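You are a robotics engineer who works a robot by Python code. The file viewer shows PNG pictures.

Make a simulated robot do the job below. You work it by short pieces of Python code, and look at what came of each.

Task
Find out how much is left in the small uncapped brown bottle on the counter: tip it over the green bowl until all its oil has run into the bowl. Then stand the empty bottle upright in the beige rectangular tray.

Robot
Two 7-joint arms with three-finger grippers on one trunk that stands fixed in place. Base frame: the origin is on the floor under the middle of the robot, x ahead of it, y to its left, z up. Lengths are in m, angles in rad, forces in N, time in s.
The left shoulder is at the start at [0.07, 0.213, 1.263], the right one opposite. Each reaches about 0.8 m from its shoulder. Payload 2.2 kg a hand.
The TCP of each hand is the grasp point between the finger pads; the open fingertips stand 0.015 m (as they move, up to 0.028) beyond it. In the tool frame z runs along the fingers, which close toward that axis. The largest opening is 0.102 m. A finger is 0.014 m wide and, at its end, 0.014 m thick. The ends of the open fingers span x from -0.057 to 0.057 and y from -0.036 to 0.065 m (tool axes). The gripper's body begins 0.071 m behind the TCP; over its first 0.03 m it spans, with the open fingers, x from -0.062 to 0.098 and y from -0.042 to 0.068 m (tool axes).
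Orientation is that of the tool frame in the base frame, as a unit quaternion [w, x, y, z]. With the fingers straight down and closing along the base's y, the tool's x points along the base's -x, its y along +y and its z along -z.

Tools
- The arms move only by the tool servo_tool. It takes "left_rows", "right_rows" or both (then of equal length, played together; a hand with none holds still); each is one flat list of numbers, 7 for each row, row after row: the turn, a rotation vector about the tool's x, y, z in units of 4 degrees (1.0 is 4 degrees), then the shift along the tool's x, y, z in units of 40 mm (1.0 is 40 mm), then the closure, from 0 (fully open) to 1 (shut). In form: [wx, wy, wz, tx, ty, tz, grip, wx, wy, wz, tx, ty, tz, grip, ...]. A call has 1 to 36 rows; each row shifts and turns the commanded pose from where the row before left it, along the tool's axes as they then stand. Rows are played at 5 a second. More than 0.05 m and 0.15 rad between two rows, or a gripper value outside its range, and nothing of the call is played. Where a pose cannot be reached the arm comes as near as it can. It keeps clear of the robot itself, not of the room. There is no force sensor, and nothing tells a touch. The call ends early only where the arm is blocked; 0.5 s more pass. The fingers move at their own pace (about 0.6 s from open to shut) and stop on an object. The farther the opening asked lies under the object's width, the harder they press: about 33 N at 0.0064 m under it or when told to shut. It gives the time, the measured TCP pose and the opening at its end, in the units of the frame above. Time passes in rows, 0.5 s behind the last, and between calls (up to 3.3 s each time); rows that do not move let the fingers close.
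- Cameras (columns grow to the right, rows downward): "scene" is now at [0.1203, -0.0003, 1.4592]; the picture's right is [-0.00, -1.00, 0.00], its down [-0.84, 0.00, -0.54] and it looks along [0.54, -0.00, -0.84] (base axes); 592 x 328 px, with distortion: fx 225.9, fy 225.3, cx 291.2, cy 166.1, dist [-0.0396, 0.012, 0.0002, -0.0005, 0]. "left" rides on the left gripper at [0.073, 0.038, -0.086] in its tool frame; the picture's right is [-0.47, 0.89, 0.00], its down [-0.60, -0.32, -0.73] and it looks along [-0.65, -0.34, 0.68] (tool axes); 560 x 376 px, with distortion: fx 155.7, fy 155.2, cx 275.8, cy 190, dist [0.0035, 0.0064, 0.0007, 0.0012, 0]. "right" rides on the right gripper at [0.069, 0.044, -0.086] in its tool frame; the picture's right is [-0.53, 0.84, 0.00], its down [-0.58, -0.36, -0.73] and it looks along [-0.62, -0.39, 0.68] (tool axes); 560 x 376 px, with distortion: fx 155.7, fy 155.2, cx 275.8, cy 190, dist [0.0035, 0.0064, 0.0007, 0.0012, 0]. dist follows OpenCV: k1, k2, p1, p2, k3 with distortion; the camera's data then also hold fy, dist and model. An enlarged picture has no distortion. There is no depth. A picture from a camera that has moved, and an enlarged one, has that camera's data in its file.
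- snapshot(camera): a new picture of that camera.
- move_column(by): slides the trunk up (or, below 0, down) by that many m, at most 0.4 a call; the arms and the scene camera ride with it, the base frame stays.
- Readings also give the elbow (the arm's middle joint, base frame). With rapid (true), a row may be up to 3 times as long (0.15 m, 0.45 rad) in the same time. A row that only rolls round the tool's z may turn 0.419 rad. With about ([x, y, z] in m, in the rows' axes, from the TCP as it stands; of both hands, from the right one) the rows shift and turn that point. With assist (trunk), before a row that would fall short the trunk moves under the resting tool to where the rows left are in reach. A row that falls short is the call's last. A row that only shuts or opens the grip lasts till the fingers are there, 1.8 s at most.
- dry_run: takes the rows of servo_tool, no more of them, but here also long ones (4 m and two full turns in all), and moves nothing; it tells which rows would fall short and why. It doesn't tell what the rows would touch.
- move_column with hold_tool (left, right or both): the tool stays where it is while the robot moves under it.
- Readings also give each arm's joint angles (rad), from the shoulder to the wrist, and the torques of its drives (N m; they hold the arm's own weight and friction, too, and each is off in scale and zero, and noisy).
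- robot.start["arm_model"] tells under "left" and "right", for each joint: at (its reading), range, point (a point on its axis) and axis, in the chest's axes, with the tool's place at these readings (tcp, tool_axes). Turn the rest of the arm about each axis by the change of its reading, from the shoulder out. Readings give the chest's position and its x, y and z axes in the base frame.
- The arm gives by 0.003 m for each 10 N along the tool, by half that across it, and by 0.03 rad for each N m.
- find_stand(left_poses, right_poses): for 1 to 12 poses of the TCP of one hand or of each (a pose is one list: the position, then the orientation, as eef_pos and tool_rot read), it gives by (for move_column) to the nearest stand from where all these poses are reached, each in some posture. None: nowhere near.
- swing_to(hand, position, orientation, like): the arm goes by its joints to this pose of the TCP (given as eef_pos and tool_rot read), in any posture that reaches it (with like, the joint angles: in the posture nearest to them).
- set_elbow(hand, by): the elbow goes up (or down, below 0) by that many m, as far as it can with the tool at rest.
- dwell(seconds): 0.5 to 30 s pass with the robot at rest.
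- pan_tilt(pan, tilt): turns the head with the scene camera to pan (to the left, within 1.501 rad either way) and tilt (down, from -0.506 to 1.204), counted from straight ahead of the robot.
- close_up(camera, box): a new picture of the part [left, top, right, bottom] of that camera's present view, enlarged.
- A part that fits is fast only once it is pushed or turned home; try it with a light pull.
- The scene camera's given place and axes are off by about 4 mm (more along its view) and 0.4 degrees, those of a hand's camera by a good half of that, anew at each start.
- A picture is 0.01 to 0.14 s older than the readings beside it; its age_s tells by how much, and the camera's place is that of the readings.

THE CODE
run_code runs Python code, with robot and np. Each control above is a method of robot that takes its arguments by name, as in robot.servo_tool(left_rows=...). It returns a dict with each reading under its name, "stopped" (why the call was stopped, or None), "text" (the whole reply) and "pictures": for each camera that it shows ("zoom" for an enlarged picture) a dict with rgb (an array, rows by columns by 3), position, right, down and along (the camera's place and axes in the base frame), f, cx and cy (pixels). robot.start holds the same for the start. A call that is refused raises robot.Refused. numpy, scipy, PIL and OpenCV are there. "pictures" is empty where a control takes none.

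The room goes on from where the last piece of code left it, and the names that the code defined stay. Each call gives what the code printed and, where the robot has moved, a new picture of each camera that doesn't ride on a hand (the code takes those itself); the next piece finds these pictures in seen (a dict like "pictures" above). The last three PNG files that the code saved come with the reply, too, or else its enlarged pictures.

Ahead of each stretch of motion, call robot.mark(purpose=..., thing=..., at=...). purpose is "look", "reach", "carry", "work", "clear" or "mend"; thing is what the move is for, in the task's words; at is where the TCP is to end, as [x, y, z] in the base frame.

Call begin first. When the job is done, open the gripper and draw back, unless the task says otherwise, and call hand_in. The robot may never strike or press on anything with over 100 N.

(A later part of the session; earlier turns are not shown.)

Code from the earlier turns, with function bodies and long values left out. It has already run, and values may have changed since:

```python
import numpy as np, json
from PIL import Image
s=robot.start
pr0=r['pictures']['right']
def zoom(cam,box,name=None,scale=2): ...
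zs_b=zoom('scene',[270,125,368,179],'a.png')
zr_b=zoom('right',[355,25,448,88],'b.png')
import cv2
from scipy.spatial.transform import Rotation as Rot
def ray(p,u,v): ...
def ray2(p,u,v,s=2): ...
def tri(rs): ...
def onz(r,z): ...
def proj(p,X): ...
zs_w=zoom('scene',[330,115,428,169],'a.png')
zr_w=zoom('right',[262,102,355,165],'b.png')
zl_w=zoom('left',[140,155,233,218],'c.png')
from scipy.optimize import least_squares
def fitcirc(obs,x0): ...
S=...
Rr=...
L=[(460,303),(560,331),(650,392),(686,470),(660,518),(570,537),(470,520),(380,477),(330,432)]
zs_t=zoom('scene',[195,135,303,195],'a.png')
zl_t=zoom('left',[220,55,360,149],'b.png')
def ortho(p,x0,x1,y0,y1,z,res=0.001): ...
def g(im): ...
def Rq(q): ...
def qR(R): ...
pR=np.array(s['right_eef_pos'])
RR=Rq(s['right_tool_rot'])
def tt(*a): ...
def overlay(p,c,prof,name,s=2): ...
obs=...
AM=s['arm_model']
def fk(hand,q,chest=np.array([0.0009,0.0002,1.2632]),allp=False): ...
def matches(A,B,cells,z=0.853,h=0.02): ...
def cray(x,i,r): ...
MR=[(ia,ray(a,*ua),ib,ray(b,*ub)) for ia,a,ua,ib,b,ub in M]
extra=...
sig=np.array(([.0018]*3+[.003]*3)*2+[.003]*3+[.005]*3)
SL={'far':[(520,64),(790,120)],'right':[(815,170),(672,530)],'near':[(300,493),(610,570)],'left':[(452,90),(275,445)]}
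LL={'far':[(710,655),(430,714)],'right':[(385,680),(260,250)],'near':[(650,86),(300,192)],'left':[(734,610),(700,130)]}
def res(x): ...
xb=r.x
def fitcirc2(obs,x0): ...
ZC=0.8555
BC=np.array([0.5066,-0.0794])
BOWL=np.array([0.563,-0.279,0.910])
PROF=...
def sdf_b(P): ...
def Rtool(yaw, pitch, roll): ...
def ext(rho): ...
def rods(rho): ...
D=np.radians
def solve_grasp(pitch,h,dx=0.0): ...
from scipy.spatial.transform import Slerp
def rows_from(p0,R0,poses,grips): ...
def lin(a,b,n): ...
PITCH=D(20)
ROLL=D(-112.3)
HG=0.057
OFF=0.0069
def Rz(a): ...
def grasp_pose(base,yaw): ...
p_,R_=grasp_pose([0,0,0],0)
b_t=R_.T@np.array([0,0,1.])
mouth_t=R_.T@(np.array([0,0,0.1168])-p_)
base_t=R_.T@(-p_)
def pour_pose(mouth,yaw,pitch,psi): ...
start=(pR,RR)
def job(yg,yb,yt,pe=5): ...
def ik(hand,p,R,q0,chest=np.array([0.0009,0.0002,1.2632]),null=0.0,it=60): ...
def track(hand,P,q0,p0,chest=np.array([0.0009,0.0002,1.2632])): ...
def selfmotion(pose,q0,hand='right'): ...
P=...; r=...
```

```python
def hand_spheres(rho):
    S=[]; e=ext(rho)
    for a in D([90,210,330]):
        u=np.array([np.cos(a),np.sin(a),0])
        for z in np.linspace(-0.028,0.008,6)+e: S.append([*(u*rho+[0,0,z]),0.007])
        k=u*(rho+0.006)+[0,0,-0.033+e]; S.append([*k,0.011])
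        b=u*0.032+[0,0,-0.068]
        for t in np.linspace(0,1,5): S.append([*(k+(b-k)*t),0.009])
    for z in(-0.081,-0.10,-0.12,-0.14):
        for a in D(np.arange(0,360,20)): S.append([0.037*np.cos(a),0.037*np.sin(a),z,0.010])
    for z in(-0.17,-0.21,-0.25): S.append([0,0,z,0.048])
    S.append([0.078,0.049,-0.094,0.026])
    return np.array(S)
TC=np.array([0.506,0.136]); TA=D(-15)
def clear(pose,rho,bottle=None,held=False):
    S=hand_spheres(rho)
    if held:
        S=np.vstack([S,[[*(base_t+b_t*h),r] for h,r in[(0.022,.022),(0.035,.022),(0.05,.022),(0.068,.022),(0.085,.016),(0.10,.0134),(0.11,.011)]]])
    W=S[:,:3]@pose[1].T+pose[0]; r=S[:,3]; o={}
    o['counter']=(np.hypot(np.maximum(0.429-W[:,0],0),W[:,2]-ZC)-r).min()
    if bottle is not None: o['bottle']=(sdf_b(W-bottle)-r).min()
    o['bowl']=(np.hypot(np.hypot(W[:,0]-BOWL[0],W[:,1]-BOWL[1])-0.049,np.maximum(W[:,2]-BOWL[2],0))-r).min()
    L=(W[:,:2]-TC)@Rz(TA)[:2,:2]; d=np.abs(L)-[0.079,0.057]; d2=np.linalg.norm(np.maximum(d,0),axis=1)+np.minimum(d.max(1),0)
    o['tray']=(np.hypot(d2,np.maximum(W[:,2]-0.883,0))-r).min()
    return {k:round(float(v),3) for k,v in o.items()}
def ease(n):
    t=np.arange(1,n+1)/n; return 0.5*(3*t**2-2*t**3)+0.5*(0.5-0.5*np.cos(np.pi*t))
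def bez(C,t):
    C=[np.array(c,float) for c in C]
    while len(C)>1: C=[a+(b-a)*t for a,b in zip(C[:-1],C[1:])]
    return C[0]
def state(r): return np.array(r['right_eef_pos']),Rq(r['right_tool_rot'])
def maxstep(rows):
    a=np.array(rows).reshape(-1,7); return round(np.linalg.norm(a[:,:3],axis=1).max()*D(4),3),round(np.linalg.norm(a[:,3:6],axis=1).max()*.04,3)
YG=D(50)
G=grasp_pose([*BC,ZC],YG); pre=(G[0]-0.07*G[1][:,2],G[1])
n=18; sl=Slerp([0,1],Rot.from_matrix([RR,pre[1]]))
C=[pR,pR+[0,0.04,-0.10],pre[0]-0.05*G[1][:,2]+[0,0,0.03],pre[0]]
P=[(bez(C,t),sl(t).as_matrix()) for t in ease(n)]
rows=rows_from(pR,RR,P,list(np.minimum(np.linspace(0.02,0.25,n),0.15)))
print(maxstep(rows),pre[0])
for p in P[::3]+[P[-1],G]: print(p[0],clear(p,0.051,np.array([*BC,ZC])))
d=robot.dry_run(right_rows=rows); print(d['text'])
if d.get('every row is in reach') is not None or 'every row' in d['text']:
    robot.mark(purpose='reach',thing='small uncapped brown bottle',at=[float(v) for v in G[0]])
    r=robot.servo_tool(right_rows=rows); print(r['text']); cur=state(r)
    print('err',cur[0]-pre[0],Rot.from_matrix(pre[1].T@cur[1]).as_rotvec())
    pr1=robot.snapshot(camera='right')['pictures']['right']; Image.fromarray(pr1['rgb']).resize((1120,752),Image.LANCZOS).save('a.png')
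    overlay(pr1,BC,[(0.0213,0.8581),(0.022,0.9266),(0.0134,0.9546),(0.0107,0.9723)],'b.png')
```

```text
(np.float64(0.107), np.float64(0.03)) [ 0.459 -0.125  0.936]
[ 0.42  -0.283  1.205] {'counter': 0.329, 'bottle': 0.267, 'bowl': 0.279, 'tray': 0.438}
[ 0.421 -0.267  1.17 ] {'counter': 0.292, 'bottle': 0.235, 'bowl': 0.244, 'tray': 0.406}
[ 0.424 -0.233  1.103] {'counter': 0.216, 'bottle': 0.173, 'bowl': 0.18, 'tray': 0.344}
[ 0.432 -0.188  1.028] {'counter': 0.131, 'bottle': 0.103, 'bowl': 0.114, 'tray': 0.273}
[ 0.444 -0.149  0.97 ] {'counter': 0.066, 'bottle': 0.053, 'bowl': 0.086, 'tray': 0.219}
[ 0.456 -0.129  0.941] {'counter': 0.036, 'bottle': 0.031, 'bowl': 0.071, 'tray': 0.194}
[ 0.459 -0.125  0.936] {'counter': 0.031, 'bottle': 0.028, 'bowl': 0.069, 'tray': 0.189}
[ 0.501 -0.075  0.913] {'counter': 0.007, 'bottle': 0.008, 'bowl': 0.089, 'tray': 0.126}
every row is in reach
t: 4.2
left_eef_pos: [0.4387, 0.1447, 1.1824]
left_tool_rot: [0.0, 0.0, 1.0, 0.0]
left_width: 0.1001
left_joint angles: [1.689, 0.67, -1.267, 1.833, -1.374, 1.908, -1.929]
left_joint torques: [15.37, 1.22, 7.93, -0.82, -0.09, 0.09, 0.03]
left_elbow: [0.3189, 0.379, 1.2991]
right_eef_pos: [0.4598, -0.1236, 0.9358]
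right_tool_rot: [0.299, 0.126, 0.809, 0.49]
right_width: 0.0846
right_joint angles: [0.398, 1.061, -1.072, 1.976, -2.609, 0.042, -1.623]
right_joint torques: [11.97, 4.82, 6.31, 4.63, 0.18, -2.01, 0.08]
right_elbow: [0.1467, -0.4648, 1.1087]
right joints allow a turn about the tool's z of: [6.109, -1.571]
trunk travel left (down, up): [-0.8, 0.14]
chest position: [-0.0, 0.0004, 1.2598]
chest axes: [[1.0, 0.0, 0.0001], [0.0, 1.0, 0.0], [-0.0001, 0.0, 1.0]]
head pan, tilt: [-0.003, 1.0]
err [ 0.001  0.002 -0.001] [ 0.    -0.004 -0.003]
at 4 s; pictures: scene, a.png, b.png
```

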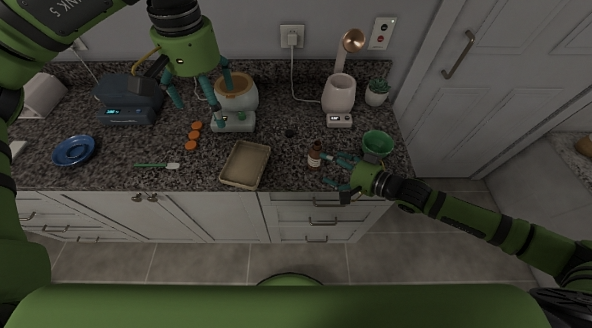

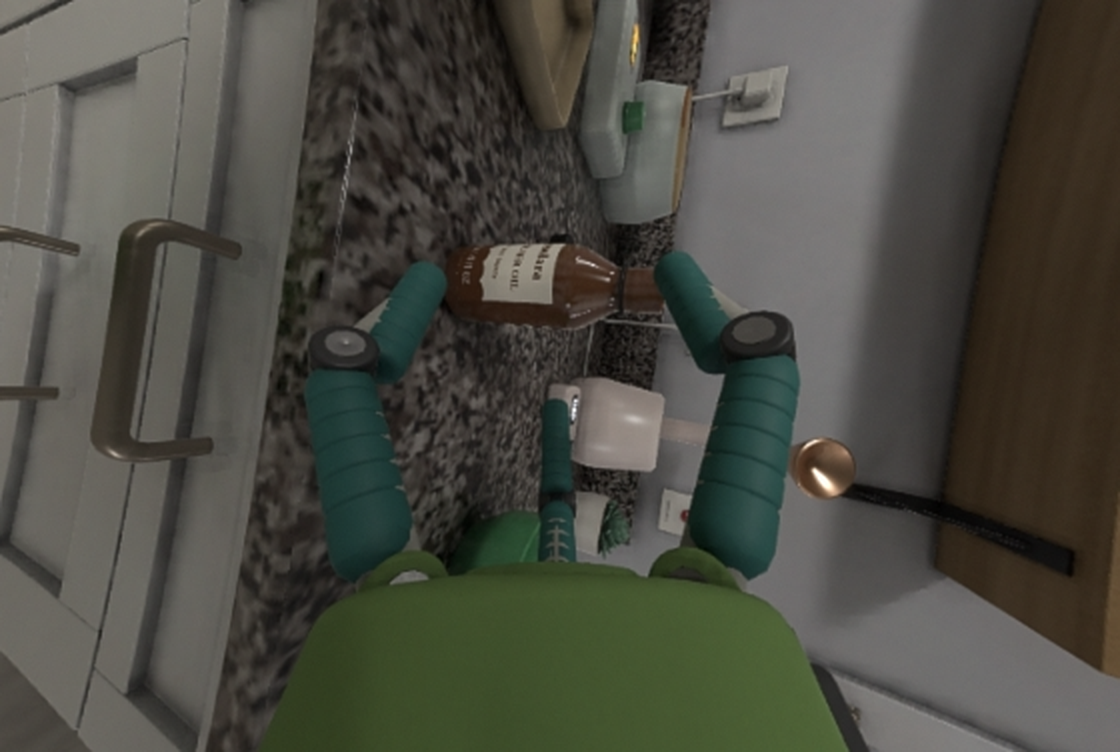

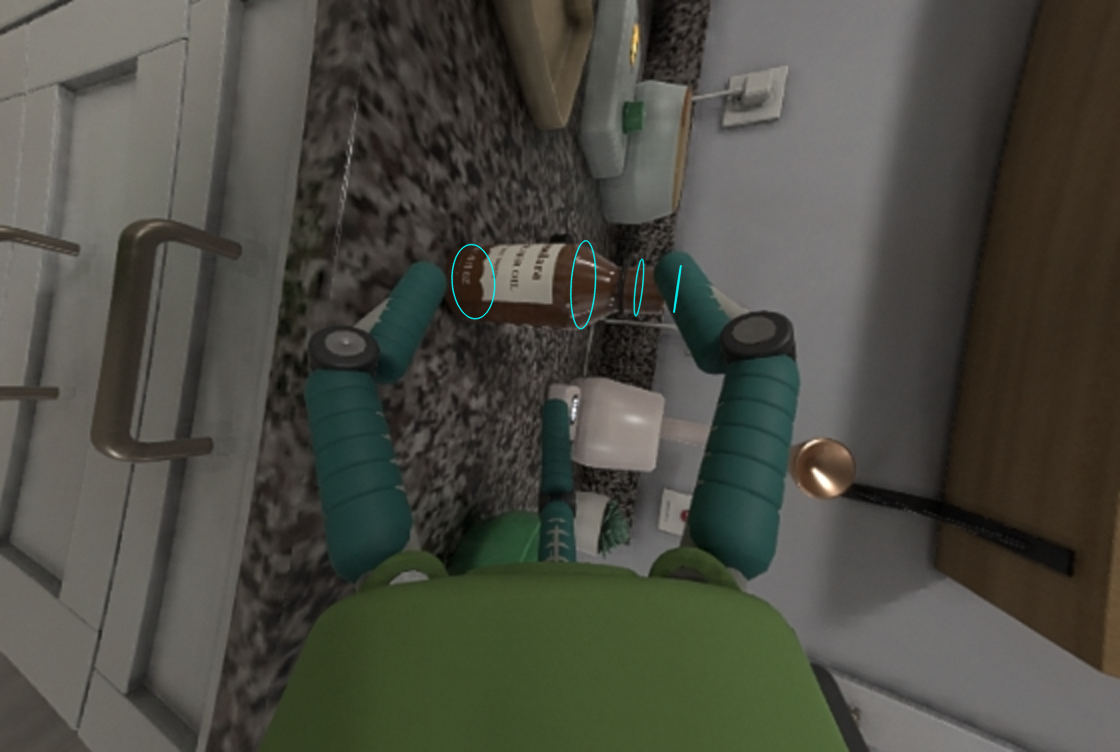

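```python
print({a:b for a,b in pr1.items() if a!='rgb'})
print('cam in tool',cur[1].T@(pr1['position']-cur[0]), cur[1].T@pr1['along'], RR.T@(pr0['position']-pR),RR.T@pr0['along'])
zr1=zoom('right',[195,85,365,199],None)
overlay(zr1,BC,[(0.0213,0.8581),(0.022,0.9266),(0.0134,0.9546),(0.0107,0.9723)],'a.png')
zs1=zoom('scene',[290,130,398,210],'b.png')
zr1f=zoom('right',[140,110,420,298],'c.png')
```

```text
{'position': array([ 0.349, -0.13 ,  0.976]), 'right': array([0.348, 0.145, 0.926]), 'down': array([ 0.043, -0.989,  0.139]), 'along': array([ 0.936, -0.009, -0.351]), 'f': 155.7, 'cx': 275.8, 'cy': 190.0, 'fy': 155.2, 'dist': array([0.004, 0.006, 0.001, 0.001, 0.   ]), 'model': 'radial', 'age_s': 0.033}
cam in tool [ 0.07   0.041 -0.085] [-0.617 -0.393  0.682] [ 0.068  0.044 -0.085] [-0.617 -0.391  0.683]
None 512.0 266.7 345.8 (375, 560, 3)
b.png 914.5 79.9 148.1 (328, 592, 3)
c.png 310.9 272.7 160.1 (375, 560, 3)
at 4 s; pictures: a.png, b.png, c.png
```

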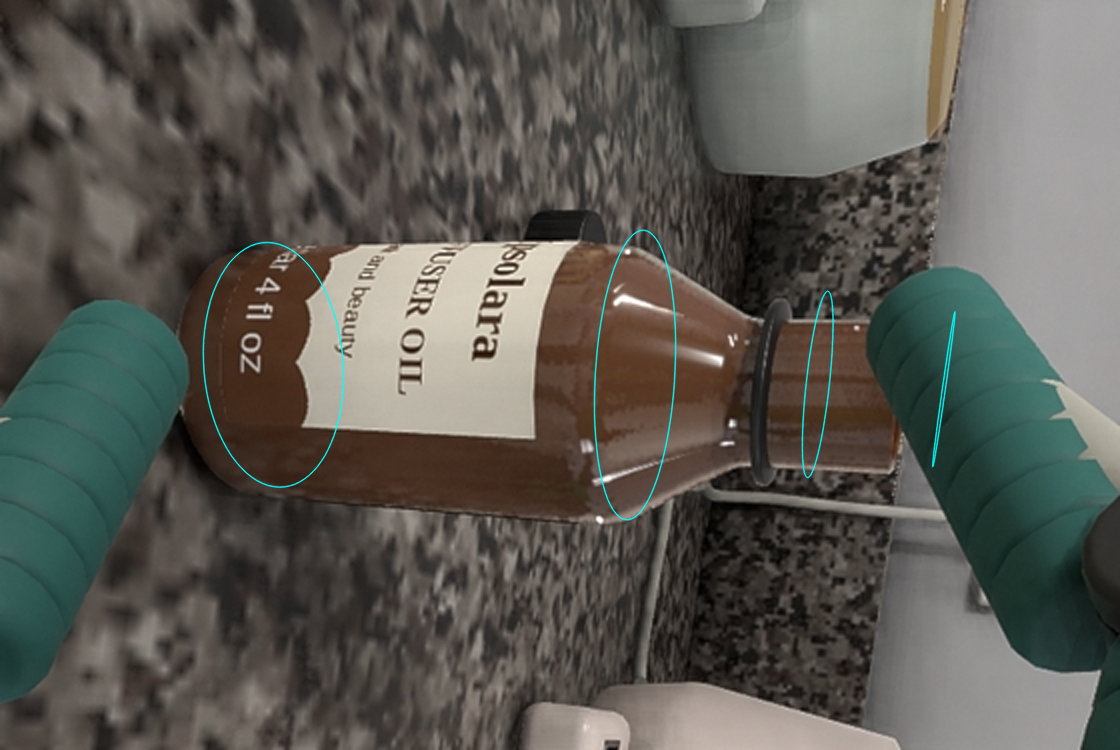

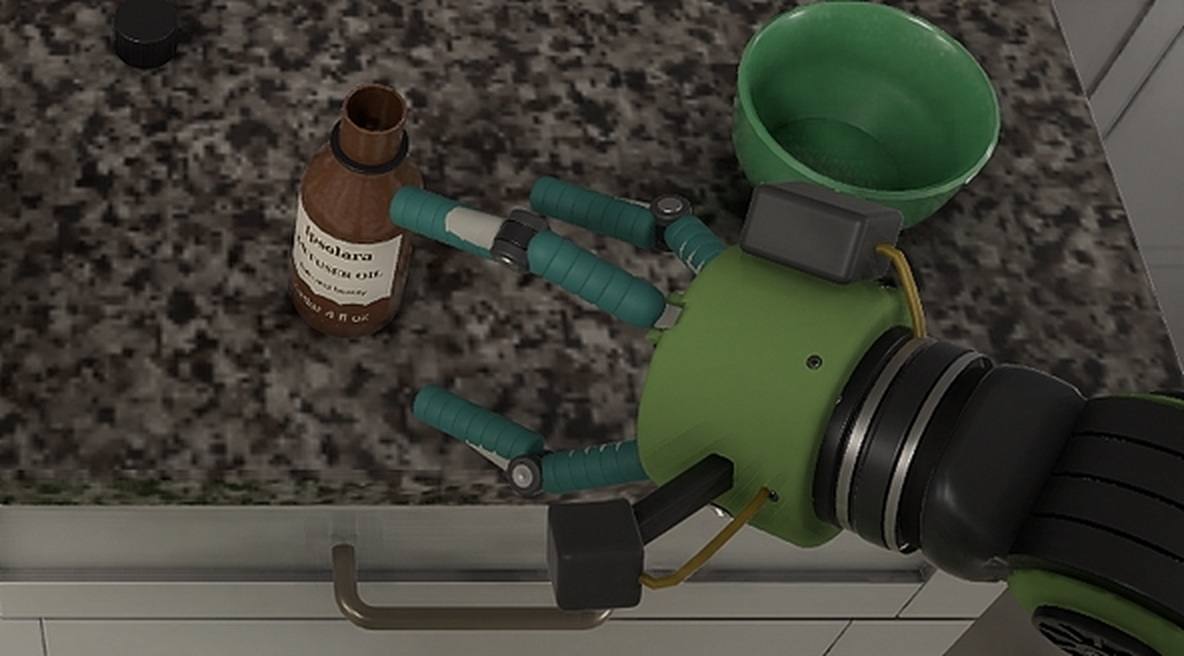

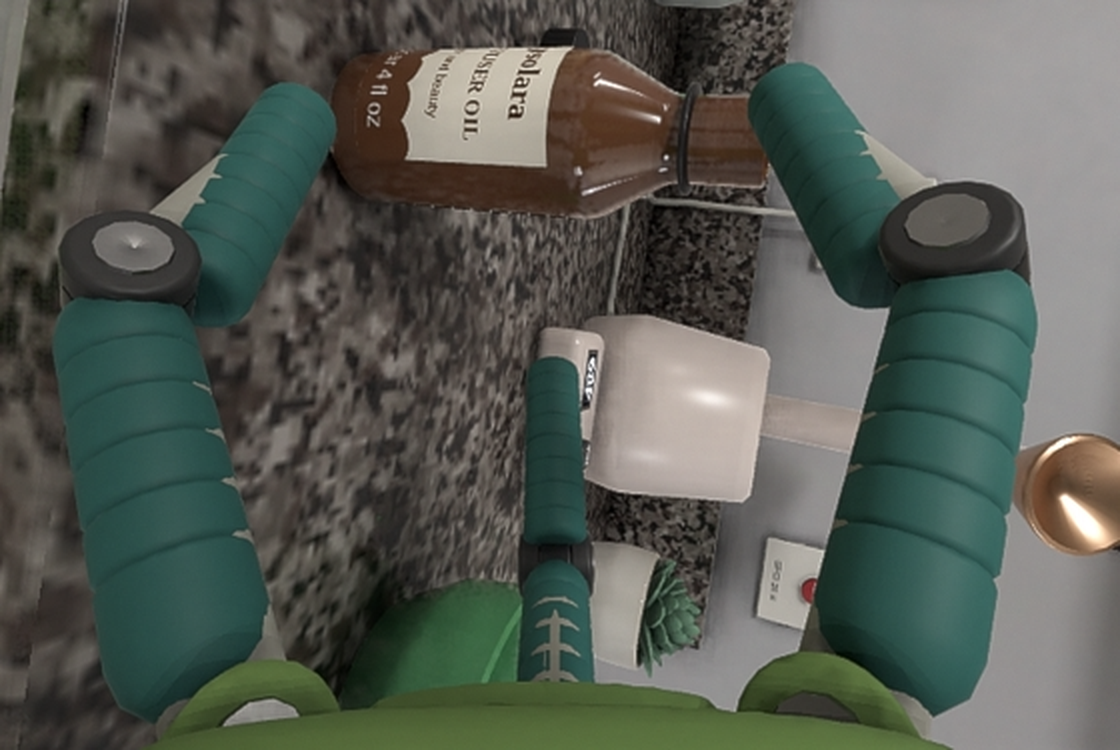

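```python
def camR(p): return np.stack([p['right'],p['down'],p['along']],1)
print(pr1['position'].round(5).tolist(), pr0['position'].round(5).tolist())
cam_t=np.array([0.069,0.044,-0.086]); Rc_t=RR.T@camR(pr0)
u_,_,vt=np.linalg.svd(Rc_t+cur[1].T@camR(pr1)); Rc_t=u_@vt
def tray_(p,u,v,x):  # ray in tool frame with mount correction x(6)
    d=np.array([((u+.5)/2-.5-p['cx'])/p['f'],((v+.5)/2-.5-p['cy'])/p['f'],1]); d=Rc_t@d/np.linalg.norm(d)
    return cam_t+x[:3],Rot.from_rotvec(x[3:6]).apply(d)
def fingerdraw(p,rho,x,name):
    im=cv2.resize(p['rgb'],None,fx=2,fy=2,interpolation=cv2.INTER_CUBIC).copy()
    Rc=Rot.from_rotvec(x[3:6]).as_matrix()@Rc_t; cam=dict(position=cam_t+x[:3],right=Rc[:,0],down=Rc[:,1],along=Rc[:,2],f=p['f'],cx=p['cx'],cy=p['cy'])
    t=np.linspace(0,2*np.pi,40)
    for a in D([90,210,330]):
        for z in np.array([-0.028,-0.01,0.011])+ext(rho):
            P=np.stack([rho*np.cos(a)+.007*np.cos(t),rho*np.sin(a)+.007*np.sin(t),np.full_like(t,z)],1)
            cv2.polylines(im,[np.round(((proj(cam,P)+.5)*2-.5)*8).astype(np.int32)],True,(255,255,0),1,cv2.LINE_AA,3)
    Image.fromarray(im).save(name)
fingerdraw(zr1f,0.0493,np.zeros(6),'a.png')
# finger edge fit
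edges=[(330,(255,106)),(330,(226,152)),(330,(330,146)),(330,(290,232)),(330,(256,302)),(90,(753,122)),(90,(793,203)),(90,(832,280)),(90,(838,84)),(90,(865,128)),(210,(528,375)),(210,(526,525)),(210,(578,375)),(210,(586,525))]
def fres(x,rho,rad):
    out=[]
    for a,(u,v) in edges:
        o,d=tray_(zr1f,u,v,x); c=rho*np.array([np.cos(D(a)),np.sin(D(a))]); dd=d[:2]/np.linalg.norm(d[:2]); e=c-o[:2]
        out.append((abs(e[0]*dd[1]-e[1]*dd[0])-rad)/0.0003)
    return out
r_=least_squares(lambda x: fres(x,x[6],x[7])+list(x[:6]/np.array([.002]*3+[.003]*3))+[(x[6]-.0493)/.0007,(x[7]-.007)/.0005],np.r_[np.zeros(6),.0493,.007],x_scale=.002)
print(r_.x.round(4).tolist(),r_.fun.round(1)); xm=r_.x[:6]
fingerdraw(zr1f,r_.x[6],xm,'b.png')
```

```text
[0.3493, -0.1298, 0.9755] [0.3522, -0.2397, 1.2922]
[-0.0022, -0.0021, -0.0, -0.0012, 0.0004, -0.0019, 0.0499, 0.0065] [-0.7 -1.   0.9 -0.1 -1.2  1.6 -0.  -1.5  1.4  0.3  1.  -0.1 -1.  -0.2 -1.1 -1.  -0.  -0.4  0.1 -0.6  0.8 -0.9]
at 4 s; pictures: a.png, b.png
```

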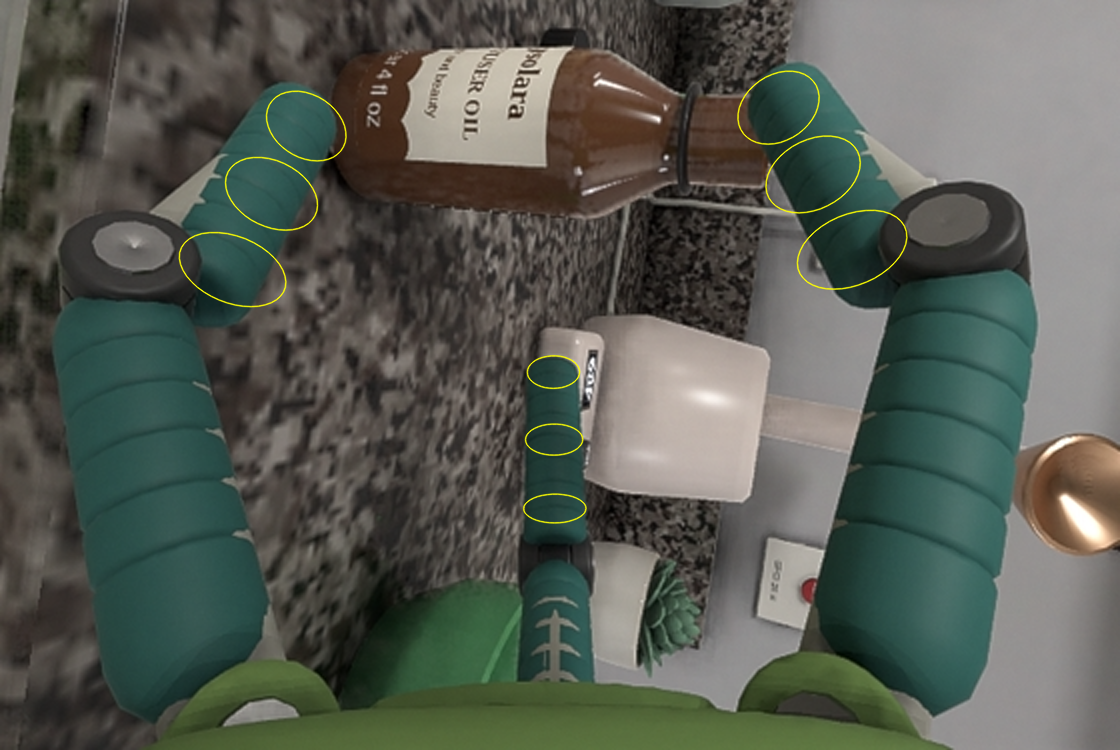

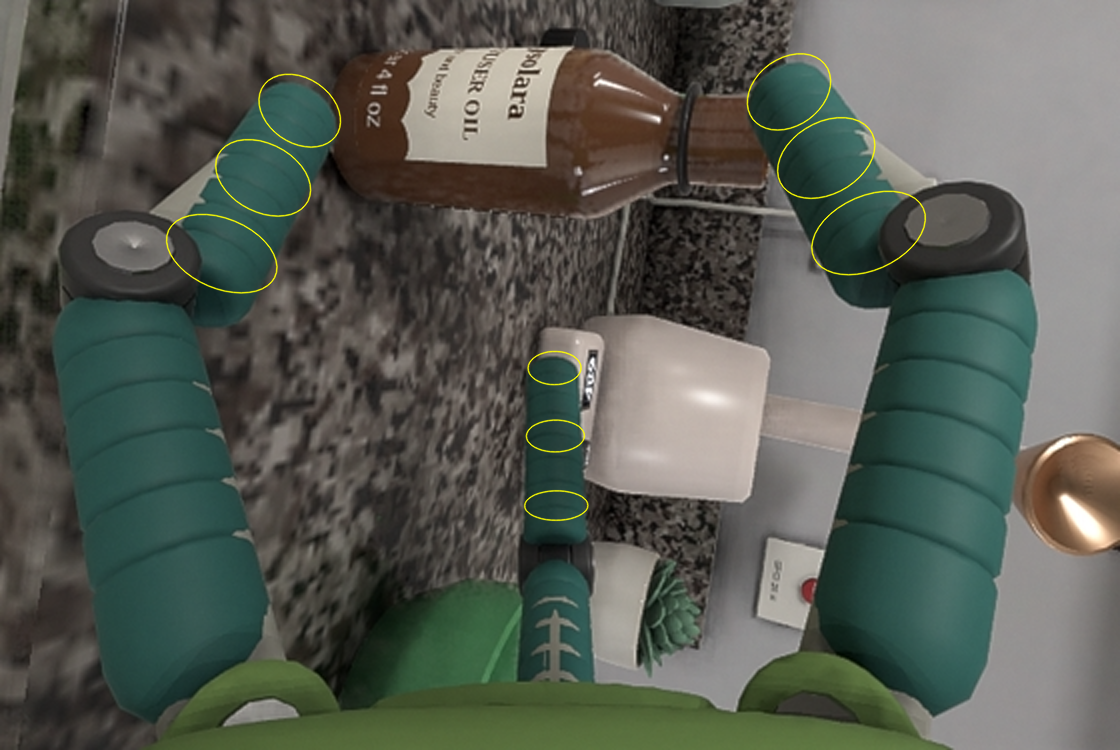

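```python
Rc1=cur[1]
# unknowns: 0:18 start-view corrections, 18 counter z, 19:25 correction of the new view, 25:27 bottle xy, then (r,z) x4, label corners
def cr(x,i,r):
    k=6*i if i<3 else 19
    o,d=r; return o+x[k:k+3], Rot.from_rotvec(x[k+3:k+6]).apply(d)
obs2={k:[(ci,[ray2(p,u,v) for u,v in pts]) for p,ci,pts in v] for k,v in obs.items()}
side={'mouth':[(891,471)],'ring':[(783,299),(766,486)],'shoulder':[(603,522),(612,245)],'base':[(178,335),(190,440),(200,275)]}
sil=[(0,(380,244)),(0,(570,242)),(0,(300,496)),(0,(590,521)),(1,(800,323)),(1,(860,321)),(1,(800,468)),(1,(885,471))]
pts3=[[(2,ray2(zs_b,613,414)),(0,ray2(zr_b,389,347)),(3,ray2(zr1,535,438))],[(2,ray2(zs_b,597,505)),(0,ray2(zr_b,271,314)),(3,ray2(zr1,303,427))]]
MRa=MR[::3]
nomoff1=cur[0]+Rc1@(cam_t+xm[:3])-pr1['position']; nomoff0=pR+RR@(cam_t+xm[:3])-pr0['position']
print(nomoff1,nomoff0)
tt_=np.linspace(0,2*np.pi,360)
def res(x):
    out=list((x[:18]-np.r_[nomoff0,np.zeros(15)])/sig)+list((x[19:22]-nomoff1)/.0012)+list(x[22:25]/.003); o2=[]
    for ia,ra,ib,rb in MRa:
        A=cr(x,ia,ra); B=cr(x,ib,rb); Pa=onz(A,x[18]); Pb=onz(B,x[18]); o2+=list((Pa-Pb)[:2]/np.linalg.norm(Pa-A[0])/0.002)
    o2=np.array(o2); out+=list(o2/(1+o2**2)**.25)
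    for e in extra+pts3:
        rs=[cr(x,i,r) for i,r in e]; X,_=tri(rs)
        for o,d in rs: out+=list(np.cross(X-o,d)/np.linalg.norm(X-o)/0.0015)
    c=x[25:27]
    for i,(k,v) in enumerate(obs2.items()):
        r,z=x[27+2*i:29+2*i]
        for ci,rs in v:
            for rr in rs: out.append((np.hypot(*(onz(cr(x,ci,rr),z)[:2]-c))-r)/0.001)
        P=np.stack([c[0]+r*np.cos(tt_),c[1]+r*np.sin(tt_),np.full_like(tt_,z)],1)
        for uv in side[k]:
            o,d=cr(x,3,ray2(zr1,*uv)); out.append(np.linalg.norm(np.cross(P-o,d),axis=1).min()/0.0007)
    for k,uv in sil:
        o,d=cr(x,3,ray2(zr1,*uv)); dd=d[:2]/np.linalg.norm(d[:2]); e=c-o[:2]
        out.append((abs(e[0]*dd[1]-e[1]*dd[0])-(x[31] if k==0 else x[27]))/0.0003)
    return out
x0=np.r_[xb[:18],0.85,np.zeros(6),BC,.0107,.967,.0134,.949,.022,.921,.0213,.853]
r_=least_squares(res,x0,x_scale=0.003,max_nfev=25); xc=r_.x
print(xc[:18].reshape(3,6).round(4).tolist()); print('zc',xc[18].round(4),xc[19:25].round(4).tolist(),xc[25:].round(4).tolist(),np.abs(r_.fun).max())
xb=xc.copy()
print('bowl',[v.tolist() for v in fitcirc2([(2,zs_w,S),(0,zr_w,Rr),(1,zl_w,L)],[.55,-.27,.9,.05])])
for k in SL:
    o1,d1=cray(xb,2,ray2(zs_t,*SL[k][0])); _,d2=cray(xb,2,ray2(zs_t,*SL[k][1])); n=np.cross(d1,d2)
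    for uv in LL[k]:
        o,d=cray(xb,1,ray2(zl_t,*uv)); print(k,(o+d*((o1-o)@n)/(d@n)).round(4))
```

```text
[ 0.002 -0.002  0.002] [ 0.001 -0.002  0.001]
[[0.0006, -0.0014, 0.0003, 0.0009, 0.0019, 0.0015], [0.0032, -0.0, -0.0023, 0.0007, -0.003, -0.0016], [-0.0029, -0.0052, 0.0048, -0.0037, 0.0004, 0.0021]]
zc 0.8513 [0.0011, -0.0014, 0.0025, -0.0017, -0.0009, 0.0007] [0.5097, -0.0815, 0.0107, 0.9692, 0.0136, 0.9511, 0.022, 0.9226, 0.0214, 0.8538] 4.5728643173901835
bowl [[0.5668, -0.2832, 0.9063, 0.0498], 0.0015]
far [0.597 0.163 0.876]
far [0.572 0.069 0.878]
right [0.552 0.062 0.88 ]
right [0.429 0.095 0.88 ]
near [0.446 0.199 0.874]
near [0.425 0.109 0.866]
left [0.585 0.175 0.877]
left [0.459 0.207 0.878]
at 4 s; pictures: none, as the robot has not moved
```

```python
ZC=0.8513; BC=np.array([0.5097,-0.0815]); BOWL=np.array([0.566,-0.2825,0.9063]); TC=np.array([0.509,0.135])
PROF[:,1]*=0.1179/0.1168
G=grasp_pose([*BC,ZC],YG)
n=7; sl=Slerp([0,1],Rot.from_matrix([cur[1],G[1]]))
C=[cur[0],G[0]-0.045*G[1][:,2],G[0]]
P=[(bez(C,t),sl(t).as_matrix()) for t in ease(n)]
for p in P: print(p[0],clear(p,0.0495,np.array([*BC,ZC])))
rows=rows_from(*cur,P,0.15)
d=robot.dry_run(right_rows=rows); print(d['text'])
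if 'every row' in d['text']:
    robot.mark(purpose='reach',thing='small uncapped brown bottle',at=[float(v) for v in G[0]])
    r=robot.servo_tool(right_rows=rows); print(r['text']); cur=state(r)
    print('err',(cur[0]-G[0]).round(4).tolist(),Rot.from_matrix(G[1].T@cur[1]).as_rotvec())
    zr2=zoom('right',[120,100,440,315],'a.png'); print('cam in tool',(cur[1].T@(zr2['position']-cur[0])).round(4).tolist())
    overlay(zr2,BC,[(0.0214,0.8538),(0.022,0.9226),(0.0136,0.9511),(0.0107,0.9692)],'a.png')
    zs2=zoom('scene',[270,125,378,185],'b.png')
    zl2=zoom('left',[165,115,258,178],'c.png')
```

```text
[ 0.462 -0.122  0.935] {'counter': 0.034, 'bottle': 0.027, 'bowl': 0.077, 'tray': 0.184}
[ 0.467 -0.117  0.931] {'counter': 0.031, 'bottle': 0.021, 'bowl': 0.076, 'tray': 0.178}
[ 0.475 -0.11   0.926] {'counter': 0.026, 'bottle': 0.013, 'bowl': 0.077, 'tray': 0.167}
[ 0.485 -0.1    0.92 ] {'counter': 0.02, 'bottle': 0.008, 'bowl': 0.08, 'tray': 0.153}
[ 0.494 -0.089  0.914] {'counter': 0.014, 'bottle': 0.007, 'bowl': 0.086, 'tray': 0.139}
[ 0.502 -0.08   0.91 ] {'counter': 0.01, 'bottle': 0.006, 'bowl': 0.09, 'tray': 0.128}
[ 0.504 -0.077  0.908] {'counter': 0.008, 'bottle': 0.006, 'bowl': 0.09, 'tray': 0.124}
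every row is in reach
t: 6.0
left_eef_pos: [0.4389, 0.1446, 1.1824]
left_tool_rot: [0.0, 0.0, 1.0, 0.0]
left_width: 0.1001
left_joint angles: [1.689, 0.67, -1.267, 1.834, -1.374, 1.908, -1.929]
left_joint torques: [15.09, 1.6, 8.18, -0.73, -0.12, 0.06, 0.01]
left_elbow: [0.3189, 0.379, 1.2991]
right_eef_pos: [0.5034, -0.0783, 0.9085]
right_tool_rot: [0.295, 0.128, 0.809, 0.491]
right_width: 0.0846
right_joint angles: [0.55, 0.85, -1.19, 1.77, -2.59, 0.068, -1.646]
right_joint torques: [13.3, 2.75, 7.17, 4.65, -0.04, -1.78, 0.06]
right_elbow: [0.194, -0.4234, 1.0795]
right joints allow a turn about the tool's z of: [6.109, -1.571]
trunk travel left (down, up): [-0.8, 0.14]
chest position: [0.0001, 0.0004, 1.2598]
chest axes: [[1.0, 0.0, 0.0], [0.0, 1.0, 0.0], [0.0, 0.0, 1.0]]
head pan, tilt: [-0.003, 1.0]
err [-0.001, -0.0012, 0.0002] [0.001 0.001 0.005]
a.png 272.2 273.9 157.6 (375, 560, 3)
cam in tool [0.0694, 0.0454, -0.0859]
b.png 1222.7 116.5 224.9 (328, 592, 3)
c.png 925.2 661.7 446.9 (375, 560, 3)
at 6 s; pictures: scene, a.png, b.png, c.png
```

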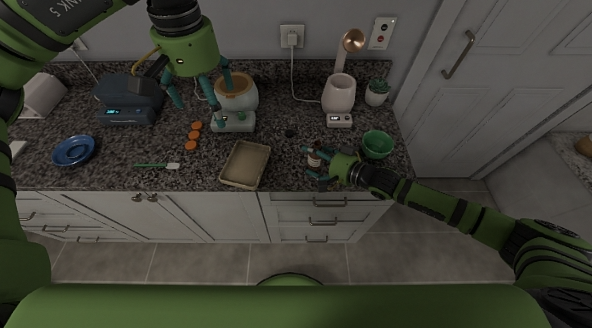

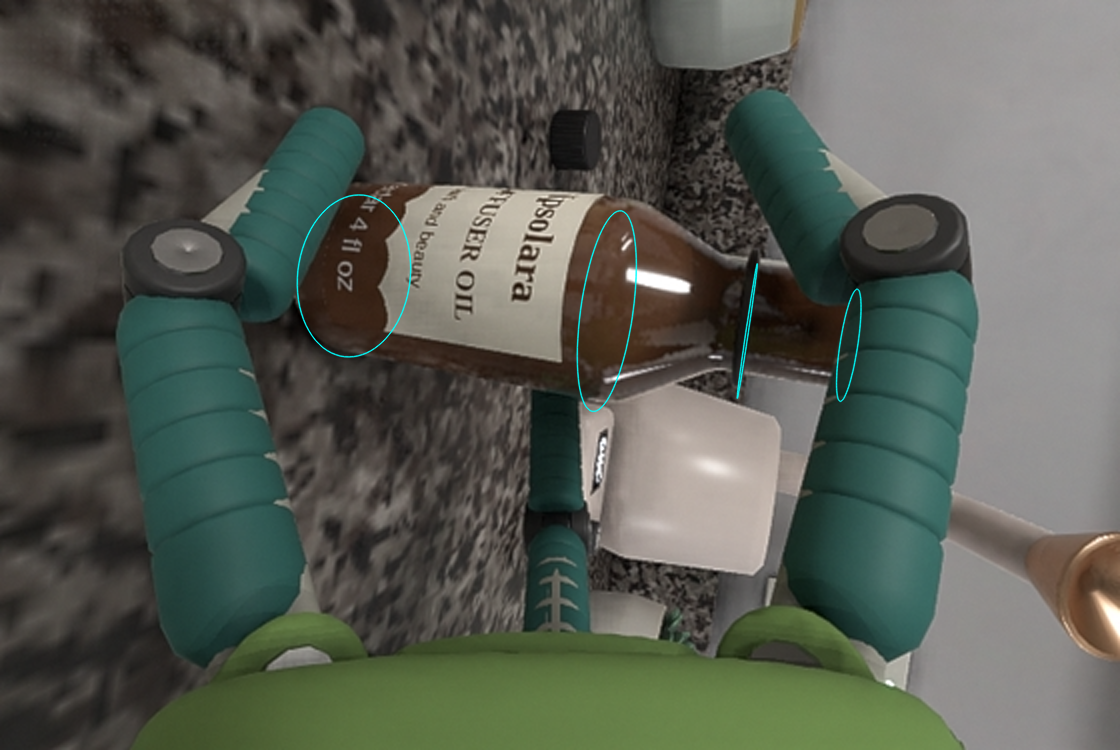

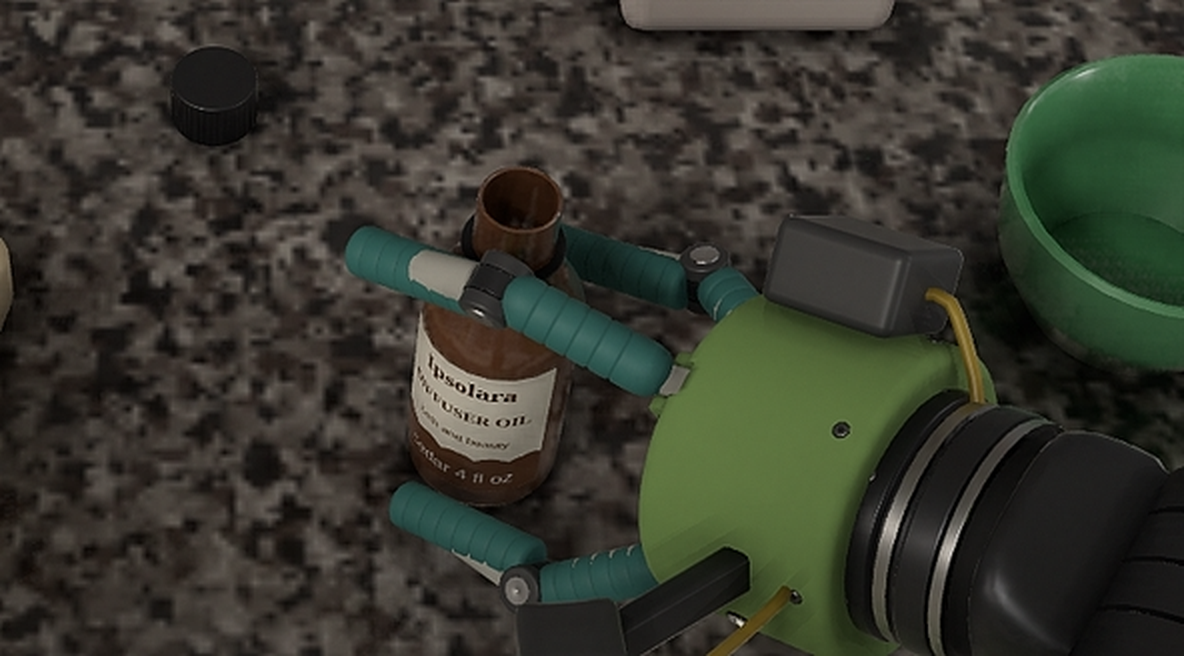

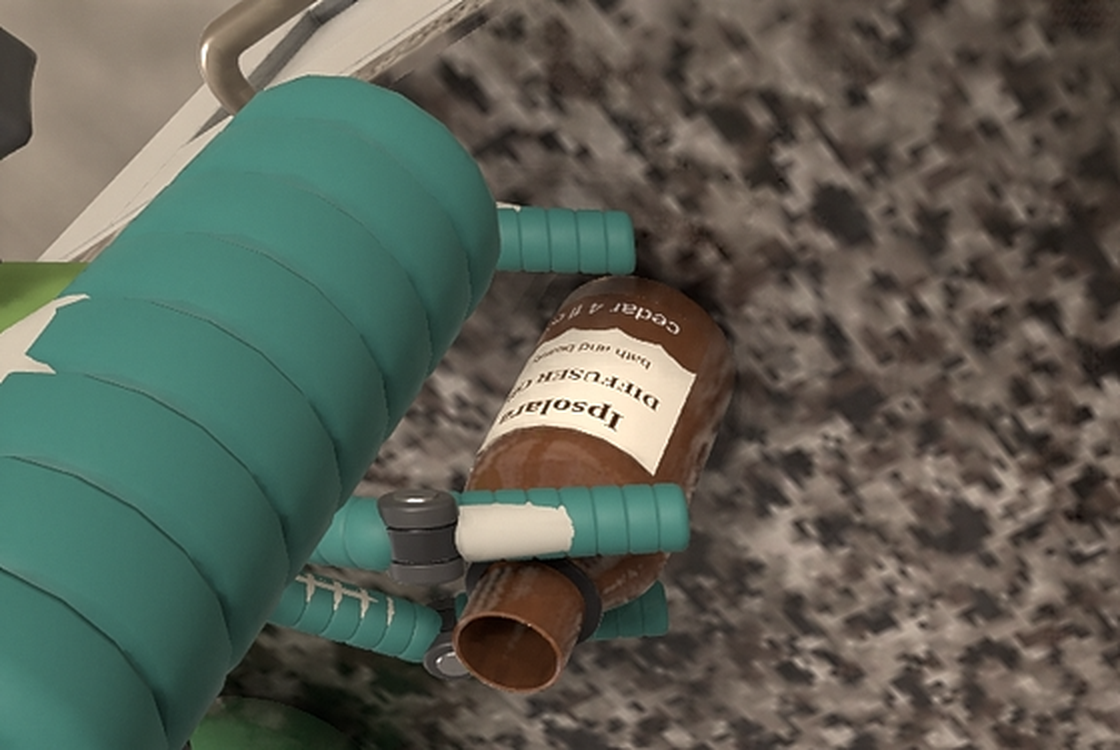

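```python
def fit_inhand(p,sil,circ,x0,free_axis=True):
    # x: base xyz (tool), axis tilt (2)
    e1=np.cross(b_t,[0,0,1.]); e1/=np.linalg.norm(e1); e2=np.cross(b_t,e1)
    def ax(x):
        a=b_t+x[3]*e1+x[4]*e2; return a/np.linalg.norm(a)
    def f(x):
        a=ax(x); out=[]; f1=np.cross(a,[0,0,1.]); f1/=np.linalg.norm(f1); f2=np.cross(a,f1)
        for rad,uv in sil:
            o,d=tray_(p,*uv,xm); n=np.cross(d,a); n/=np.linalg.norm(n); out.append((abs((x[:3]-o)@n)-rad)/.0003)
        for rad,h,uv in circ:
            o,d=tray_(p,*uv,xm); P=x[:3]+a*h+rad*(np.outer(np.cos(tt_),f1)+np.outer(np.sin(tt_),f2))
            out.append(np.linalg.norm(np.cross(P-o,d),axis=1).min()/.0005)
        out+=list(x[3:5]/(0.05 if free_axis else 0.004))
        return out
    r=least_squares(f,np.r_[x0,0,0],x_scale=[.002]*3+[.02]*2); return r.x[:3],ax(r.x),r.fun.round(1)
B,A,f_=fit_inhand(zr2,[(.022,(380,184)),(.022,(590,193)),(.022,(400,362)),(.022,(560,397)),(.0107,(785,260)),(.0107,(760,374)),(.0107,(820,384))],[(.0136,.0988,(756,249)),(.0136,.0988,(738,388))],base_t,False)
print(B.round(4).tolist(),base_t.round(4).tolist(),f_); dlt=cur[1]@(B-base_t); print('shift',(Rz(YG).T@dlt).round(4).tolist())
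```

```text
[0.0146, -0.0529, 0.0203] [0.0139, -0.0522, 0.0195] [-1.9 -0.1 -1.4  1.2  2.9  0.1  0.4  0.2  1.   1.6 -0.8]
shift [0.0004, 0.0003, -0.0012]
at 6 s; pictures: none, as the robot has not moved
```

```python
GR=0.53
r=robot.servo_tool(right_rows=rows_from(*cur,[cur]*4,[0.30,0.39,0.46,GR])); print(r['text']); cur=state(r)
zr3=zoom('right',[120,100,440,315],'a.png'); print('cam in tool',(cur[1].T@(zr3['position']-cur[0])).round(4).tolist())
zs3=zoom('scene',[270,125,378,185],'b.png')
zl3=zoom('left',[165,115,258,178],'c.png')
```

```text
t: 7.8
left_eef_pos: [0.4388, 0.1446, 1.1824]
left_tool_rot: [0.0, 0.0, 1.0, 0.0]
left_width: 0.1001
left_joint angles: [1.689, 0.67, -1.267, 1.834, -1.374, 1.908, -1.929]
left_joint torques: [15.96, 1.11, 7.99, -0.97, -0.12, 0.05, 0.06]
left_elbow: [0.3189, 0.379, 1.2991]
right_eef_pos: [0.5033, -0.0782, 0.9088]
right_tool_rot: [0.295, 0.128, 0.809, 0.491]
right_width: 0.0531
right_joint angles: [0.548, 0.85, -1.187, 1.77, -2.592, 0.07, -1.646]
right_joint torques: [13.36, 3.59, 6.77, 5.3, 0.05, -1.75, 0.09]
right_elbow: [0.1925, -0.4208, 1.0762]
right joints allow a turn about the tool's z of: [6.109, -1.571]
trunk travel left (down, up): [-0.797, 0.143]
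chest position: [0.0001, 0.0004, 1.2598]
chest axes: [[1.0, 0.0, 0.0], [0.0, 1.0, 0.0], [0.0, 0.0, 1.0]]
head pan, tilt: [-0.003, 1.0]
a.png 272.2 273.9 157.6 (375, 560, 3)
cam in tool [0.0695, 0.0454, -0.0858]
b.png 1222.7 116.5 224.9 (328, 592, 3)
c.png 925.2 661.7 446.9 (375, 560, 3)
at 8 s; pictures: scene, a.png, b.png, c.png
```

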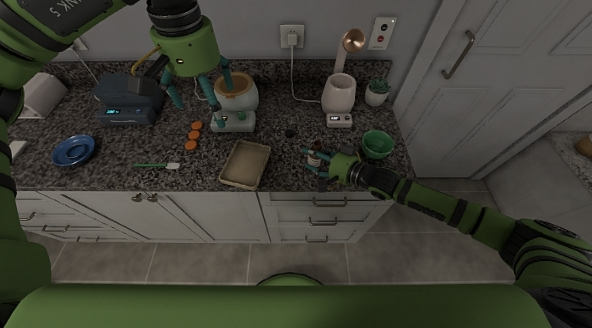

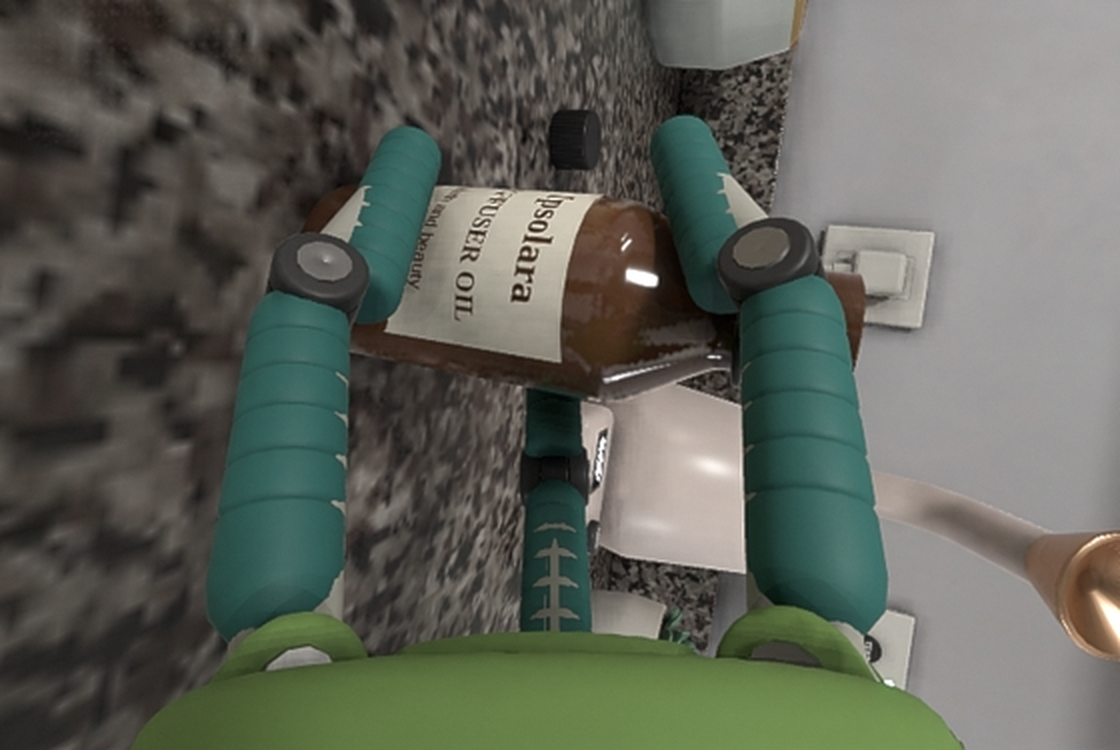

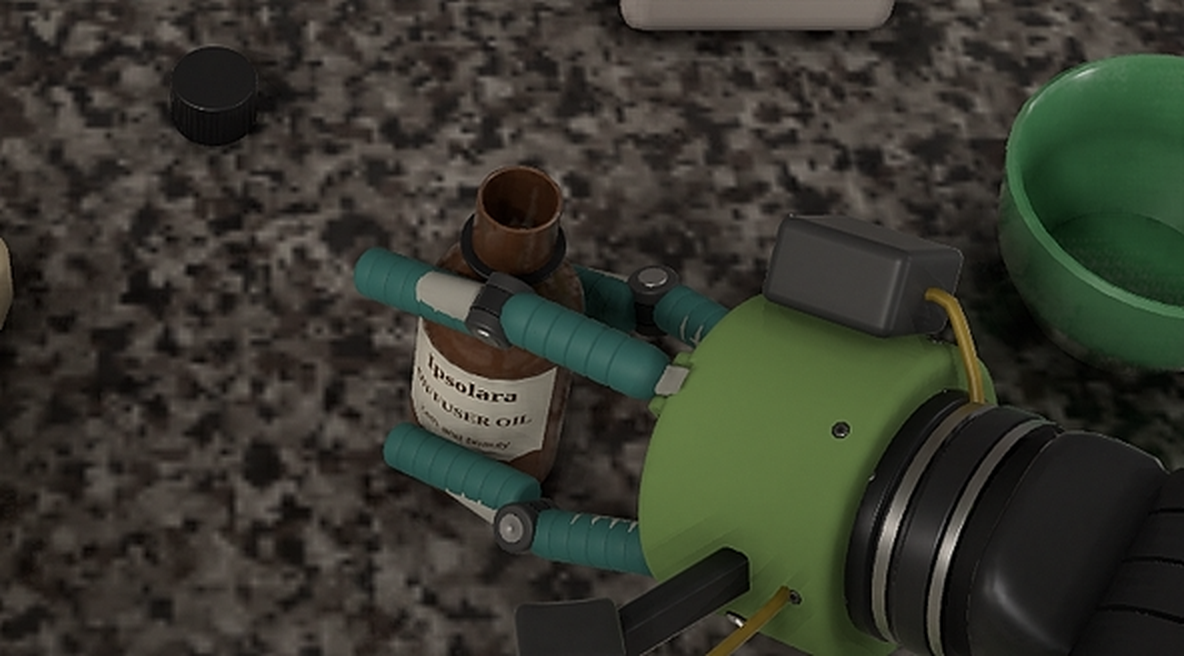

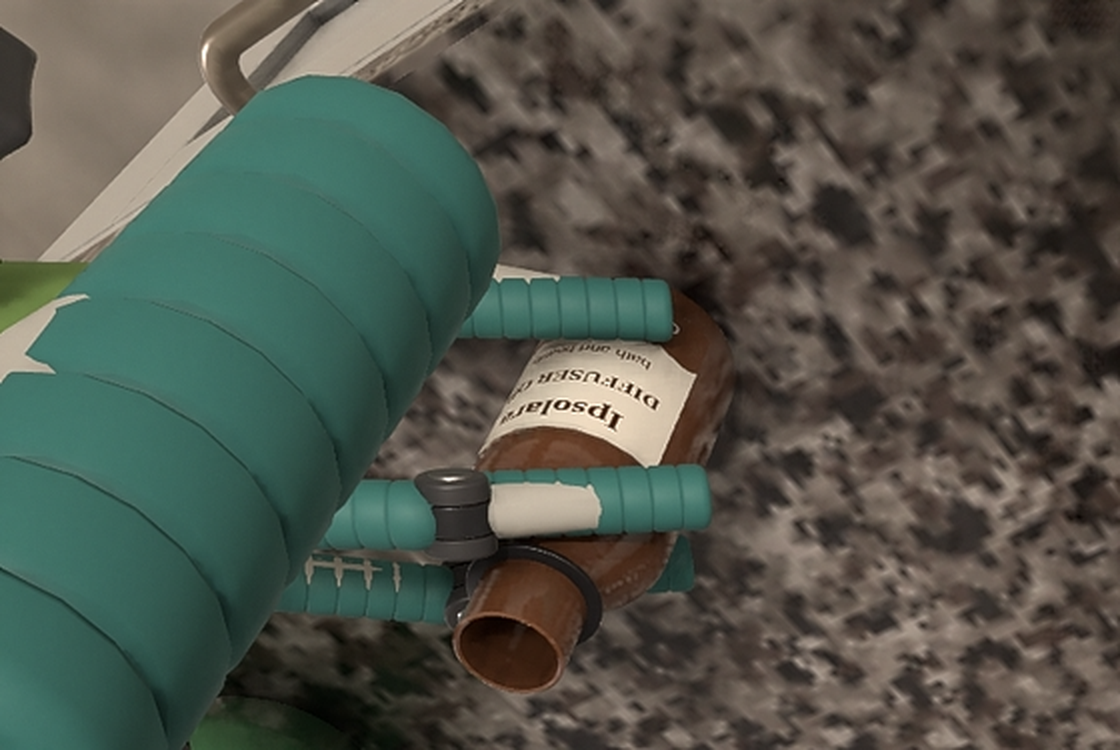

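```python
GR=0.60
G0=cur
b_t=cur[1].T@np.array([0,0,1.]); base_t=cur[1].T@(np.array([*BC,ZC])-cur[0]); mouth_t=base_t+0.1179*b_t
print(base_t,mouth_t)
_hs=hand_spheres
def hand_spheres(rho):
    S=_hs(rho); ex=[]
    for z in(-0.09,-0.11,-0.13):
        for a in(135,150,165): ex.append([0.058*np.cos(D(a)),0.058*np.sin(D(a)),z,0.013])
    return np.vstack([S,ex])
YB=D(40)
def tilt(R): return np.degrees(np.arccos(np.clip((R@b_t)[2],-1,1)))
from scipy.interpolate import PchipInterpolator
PS=[40,60,75,90,105,120,135,150]
fz=PchipInterpolator(PS,[0.996,0.984,0.968,0.952,0.941,0.935,0.932,0.930])
fo=PchipInterpolator(PS,[0.020,0.016,0.013,0.011,0.009,0.006,0.003,0.002])
fp=PchipInterpolator(PS,[20,18,16,14,11,8,6,4])
def pour(psi):
    R=Rtool(YB,D(float(fp(psi))),ROLL+D(psi)); a=(R@b_t)[:2]; a/=np.linalg.norm(a)
    m=np.r_[BOWL[:2]-a*fo(psi),fz(psi)]
    return m-R@mouth_t,R
for psi in range(40,151,10):
    p=pour(psi); print(psi,round(tilt(p[1])),p[0],p[0]+p[1]@mouth_t,clear(p,0.0345,held=True))
E=pour(40); n=16
sl=Slerp([0,1],Rot.from_matrix([cur[1],E[1]]))
C=[cur[0],cur[0]+[0,0,0.06],E[0]+[-0.012,0.05,0.012],E[0]]
P=[(bez(C,t),sl(np.clip((t-0.12)/0.88,0,1)**1.5).as_matrix()) for t in ease(n)]
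for p in P[::2]: print(p[0],round(tilt(p[1])),clear(p,0.0345,held=True))
rows=rows_from(*cur,P,GR); print(maxstep(rows))
print(robot.dry_run(right_rows=rows_from(*cur,P+[pour(a) for a in range(50,151,10)],GR))['text'])
```

```text
[ 0.014 -0.052  0.021] [-0.028  0.05  -0.019]
40 37 [ 0.532 -0.231  0.952] [ 0.555 -0.266  0.996] {'counter': 0.046, 'bowl': 0.009, 'tray': 0.257}
50 47 [ 0.532 -0.225  0.955] [ 0.557 -0.267  0.991] {'counter': 0.052, 'bowl': 0.008, 'tray': 0.251}
60 56 [ 0.533 -0.22   0.956] [ 0.559 -0.268  0.984] {'counter': 0.057, 'bowl': 0.011, 'tray': 0.244}
70 66 [ 0.535 -0.217  0.955] [ 0.56  -0.27   0.974] {'counter': 0.059, 'bowl': 0.011, 'tray': 0.238}
80 75 [ 0.538 -0.216  0.954] [ 0.561 -0.271  0.962] {'counter': 0.057, 'bowl': 0.013, 'tray': 0.233}
90 85 [ 0.541 -0.215  0.954] [ 0.562 -0.272  0.952] {'counter': 0.058, 'bowl': 0.017, 'tray': 0.231}
100 95 [ 0.544 -0.217  0.956] [ 0.563 -0.273  0.944] {'counter': 0.06, 'bowl': 0.021, 'tray': 0.232}
110 105 [ 0.549 -0.22   0.961] [ 0.564 -0.275  0.939] {'counter': 0.058, 'bowl': 0.021, 'tray': 0.238}
120 114 [ 0.553 -0.226  0.966] [ 0.565 -0.277  0.935] {'counter': 0.058, 'bowl': 0.02, 'tray': 0.247}
130 124 [ 0.558 -0.233  0.972] [ 0.565 -0.279  0.933] {'counter': 0.061, 'bowl': 0.021, 'tray': 0.258}
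140 133 [ 0.563 -0.241  0.977] [ 0.566 -0.28   0.931] {'counter': 0.064, 'bowl': 0.02, 'tray': 0.269}
150 142 [ 0.569 -0.248  0.982] [ 0.566 -0.281  0.93 ] {'counter': 0.066, 'bowl': 0.02, 'tray': 0.277}
[ 0.503 -0.078  0.911] 0 {'counter': 0.002, 'bowl': 0.09, 'tray': 0.121}
[ 0.504 -0.08   0.923] 0 {'counter': 0.014, 'bowl': 0.093, 'tray': 0.128}
[ 0.506 -0.092  0.94 ] 2 {'counter': 0.031, 'bowl': 0.091, 'tray': 0.14}
[ 0.51  -0.118  0.954] 7 {'counter': 0.044, 'bowl': 0.08, 'tray': 0.165}
[ 0.516 -0.154  0.959] 15 {'counter': 0.05, 'bowl': 0.052, 'tray': 0.196}
[ 0.523 -0.19   0.959] 24 {'counter': 0.05, 'bowl': 0.03, 'tray': 0.225}
[ 0.528 -0.216  0.955] 32 {'counter': 0.048, 'bowl': 0.015, 'tray': 0.246}
[ 0.531 -0.229  0.953] 37 {'counter': 0.047, 'bowl': 0.01, 'tray': 0.256}
(np.float64(0.093), np.float64(0.019))
every row is in reach
at 8 s; pictures: scene
```

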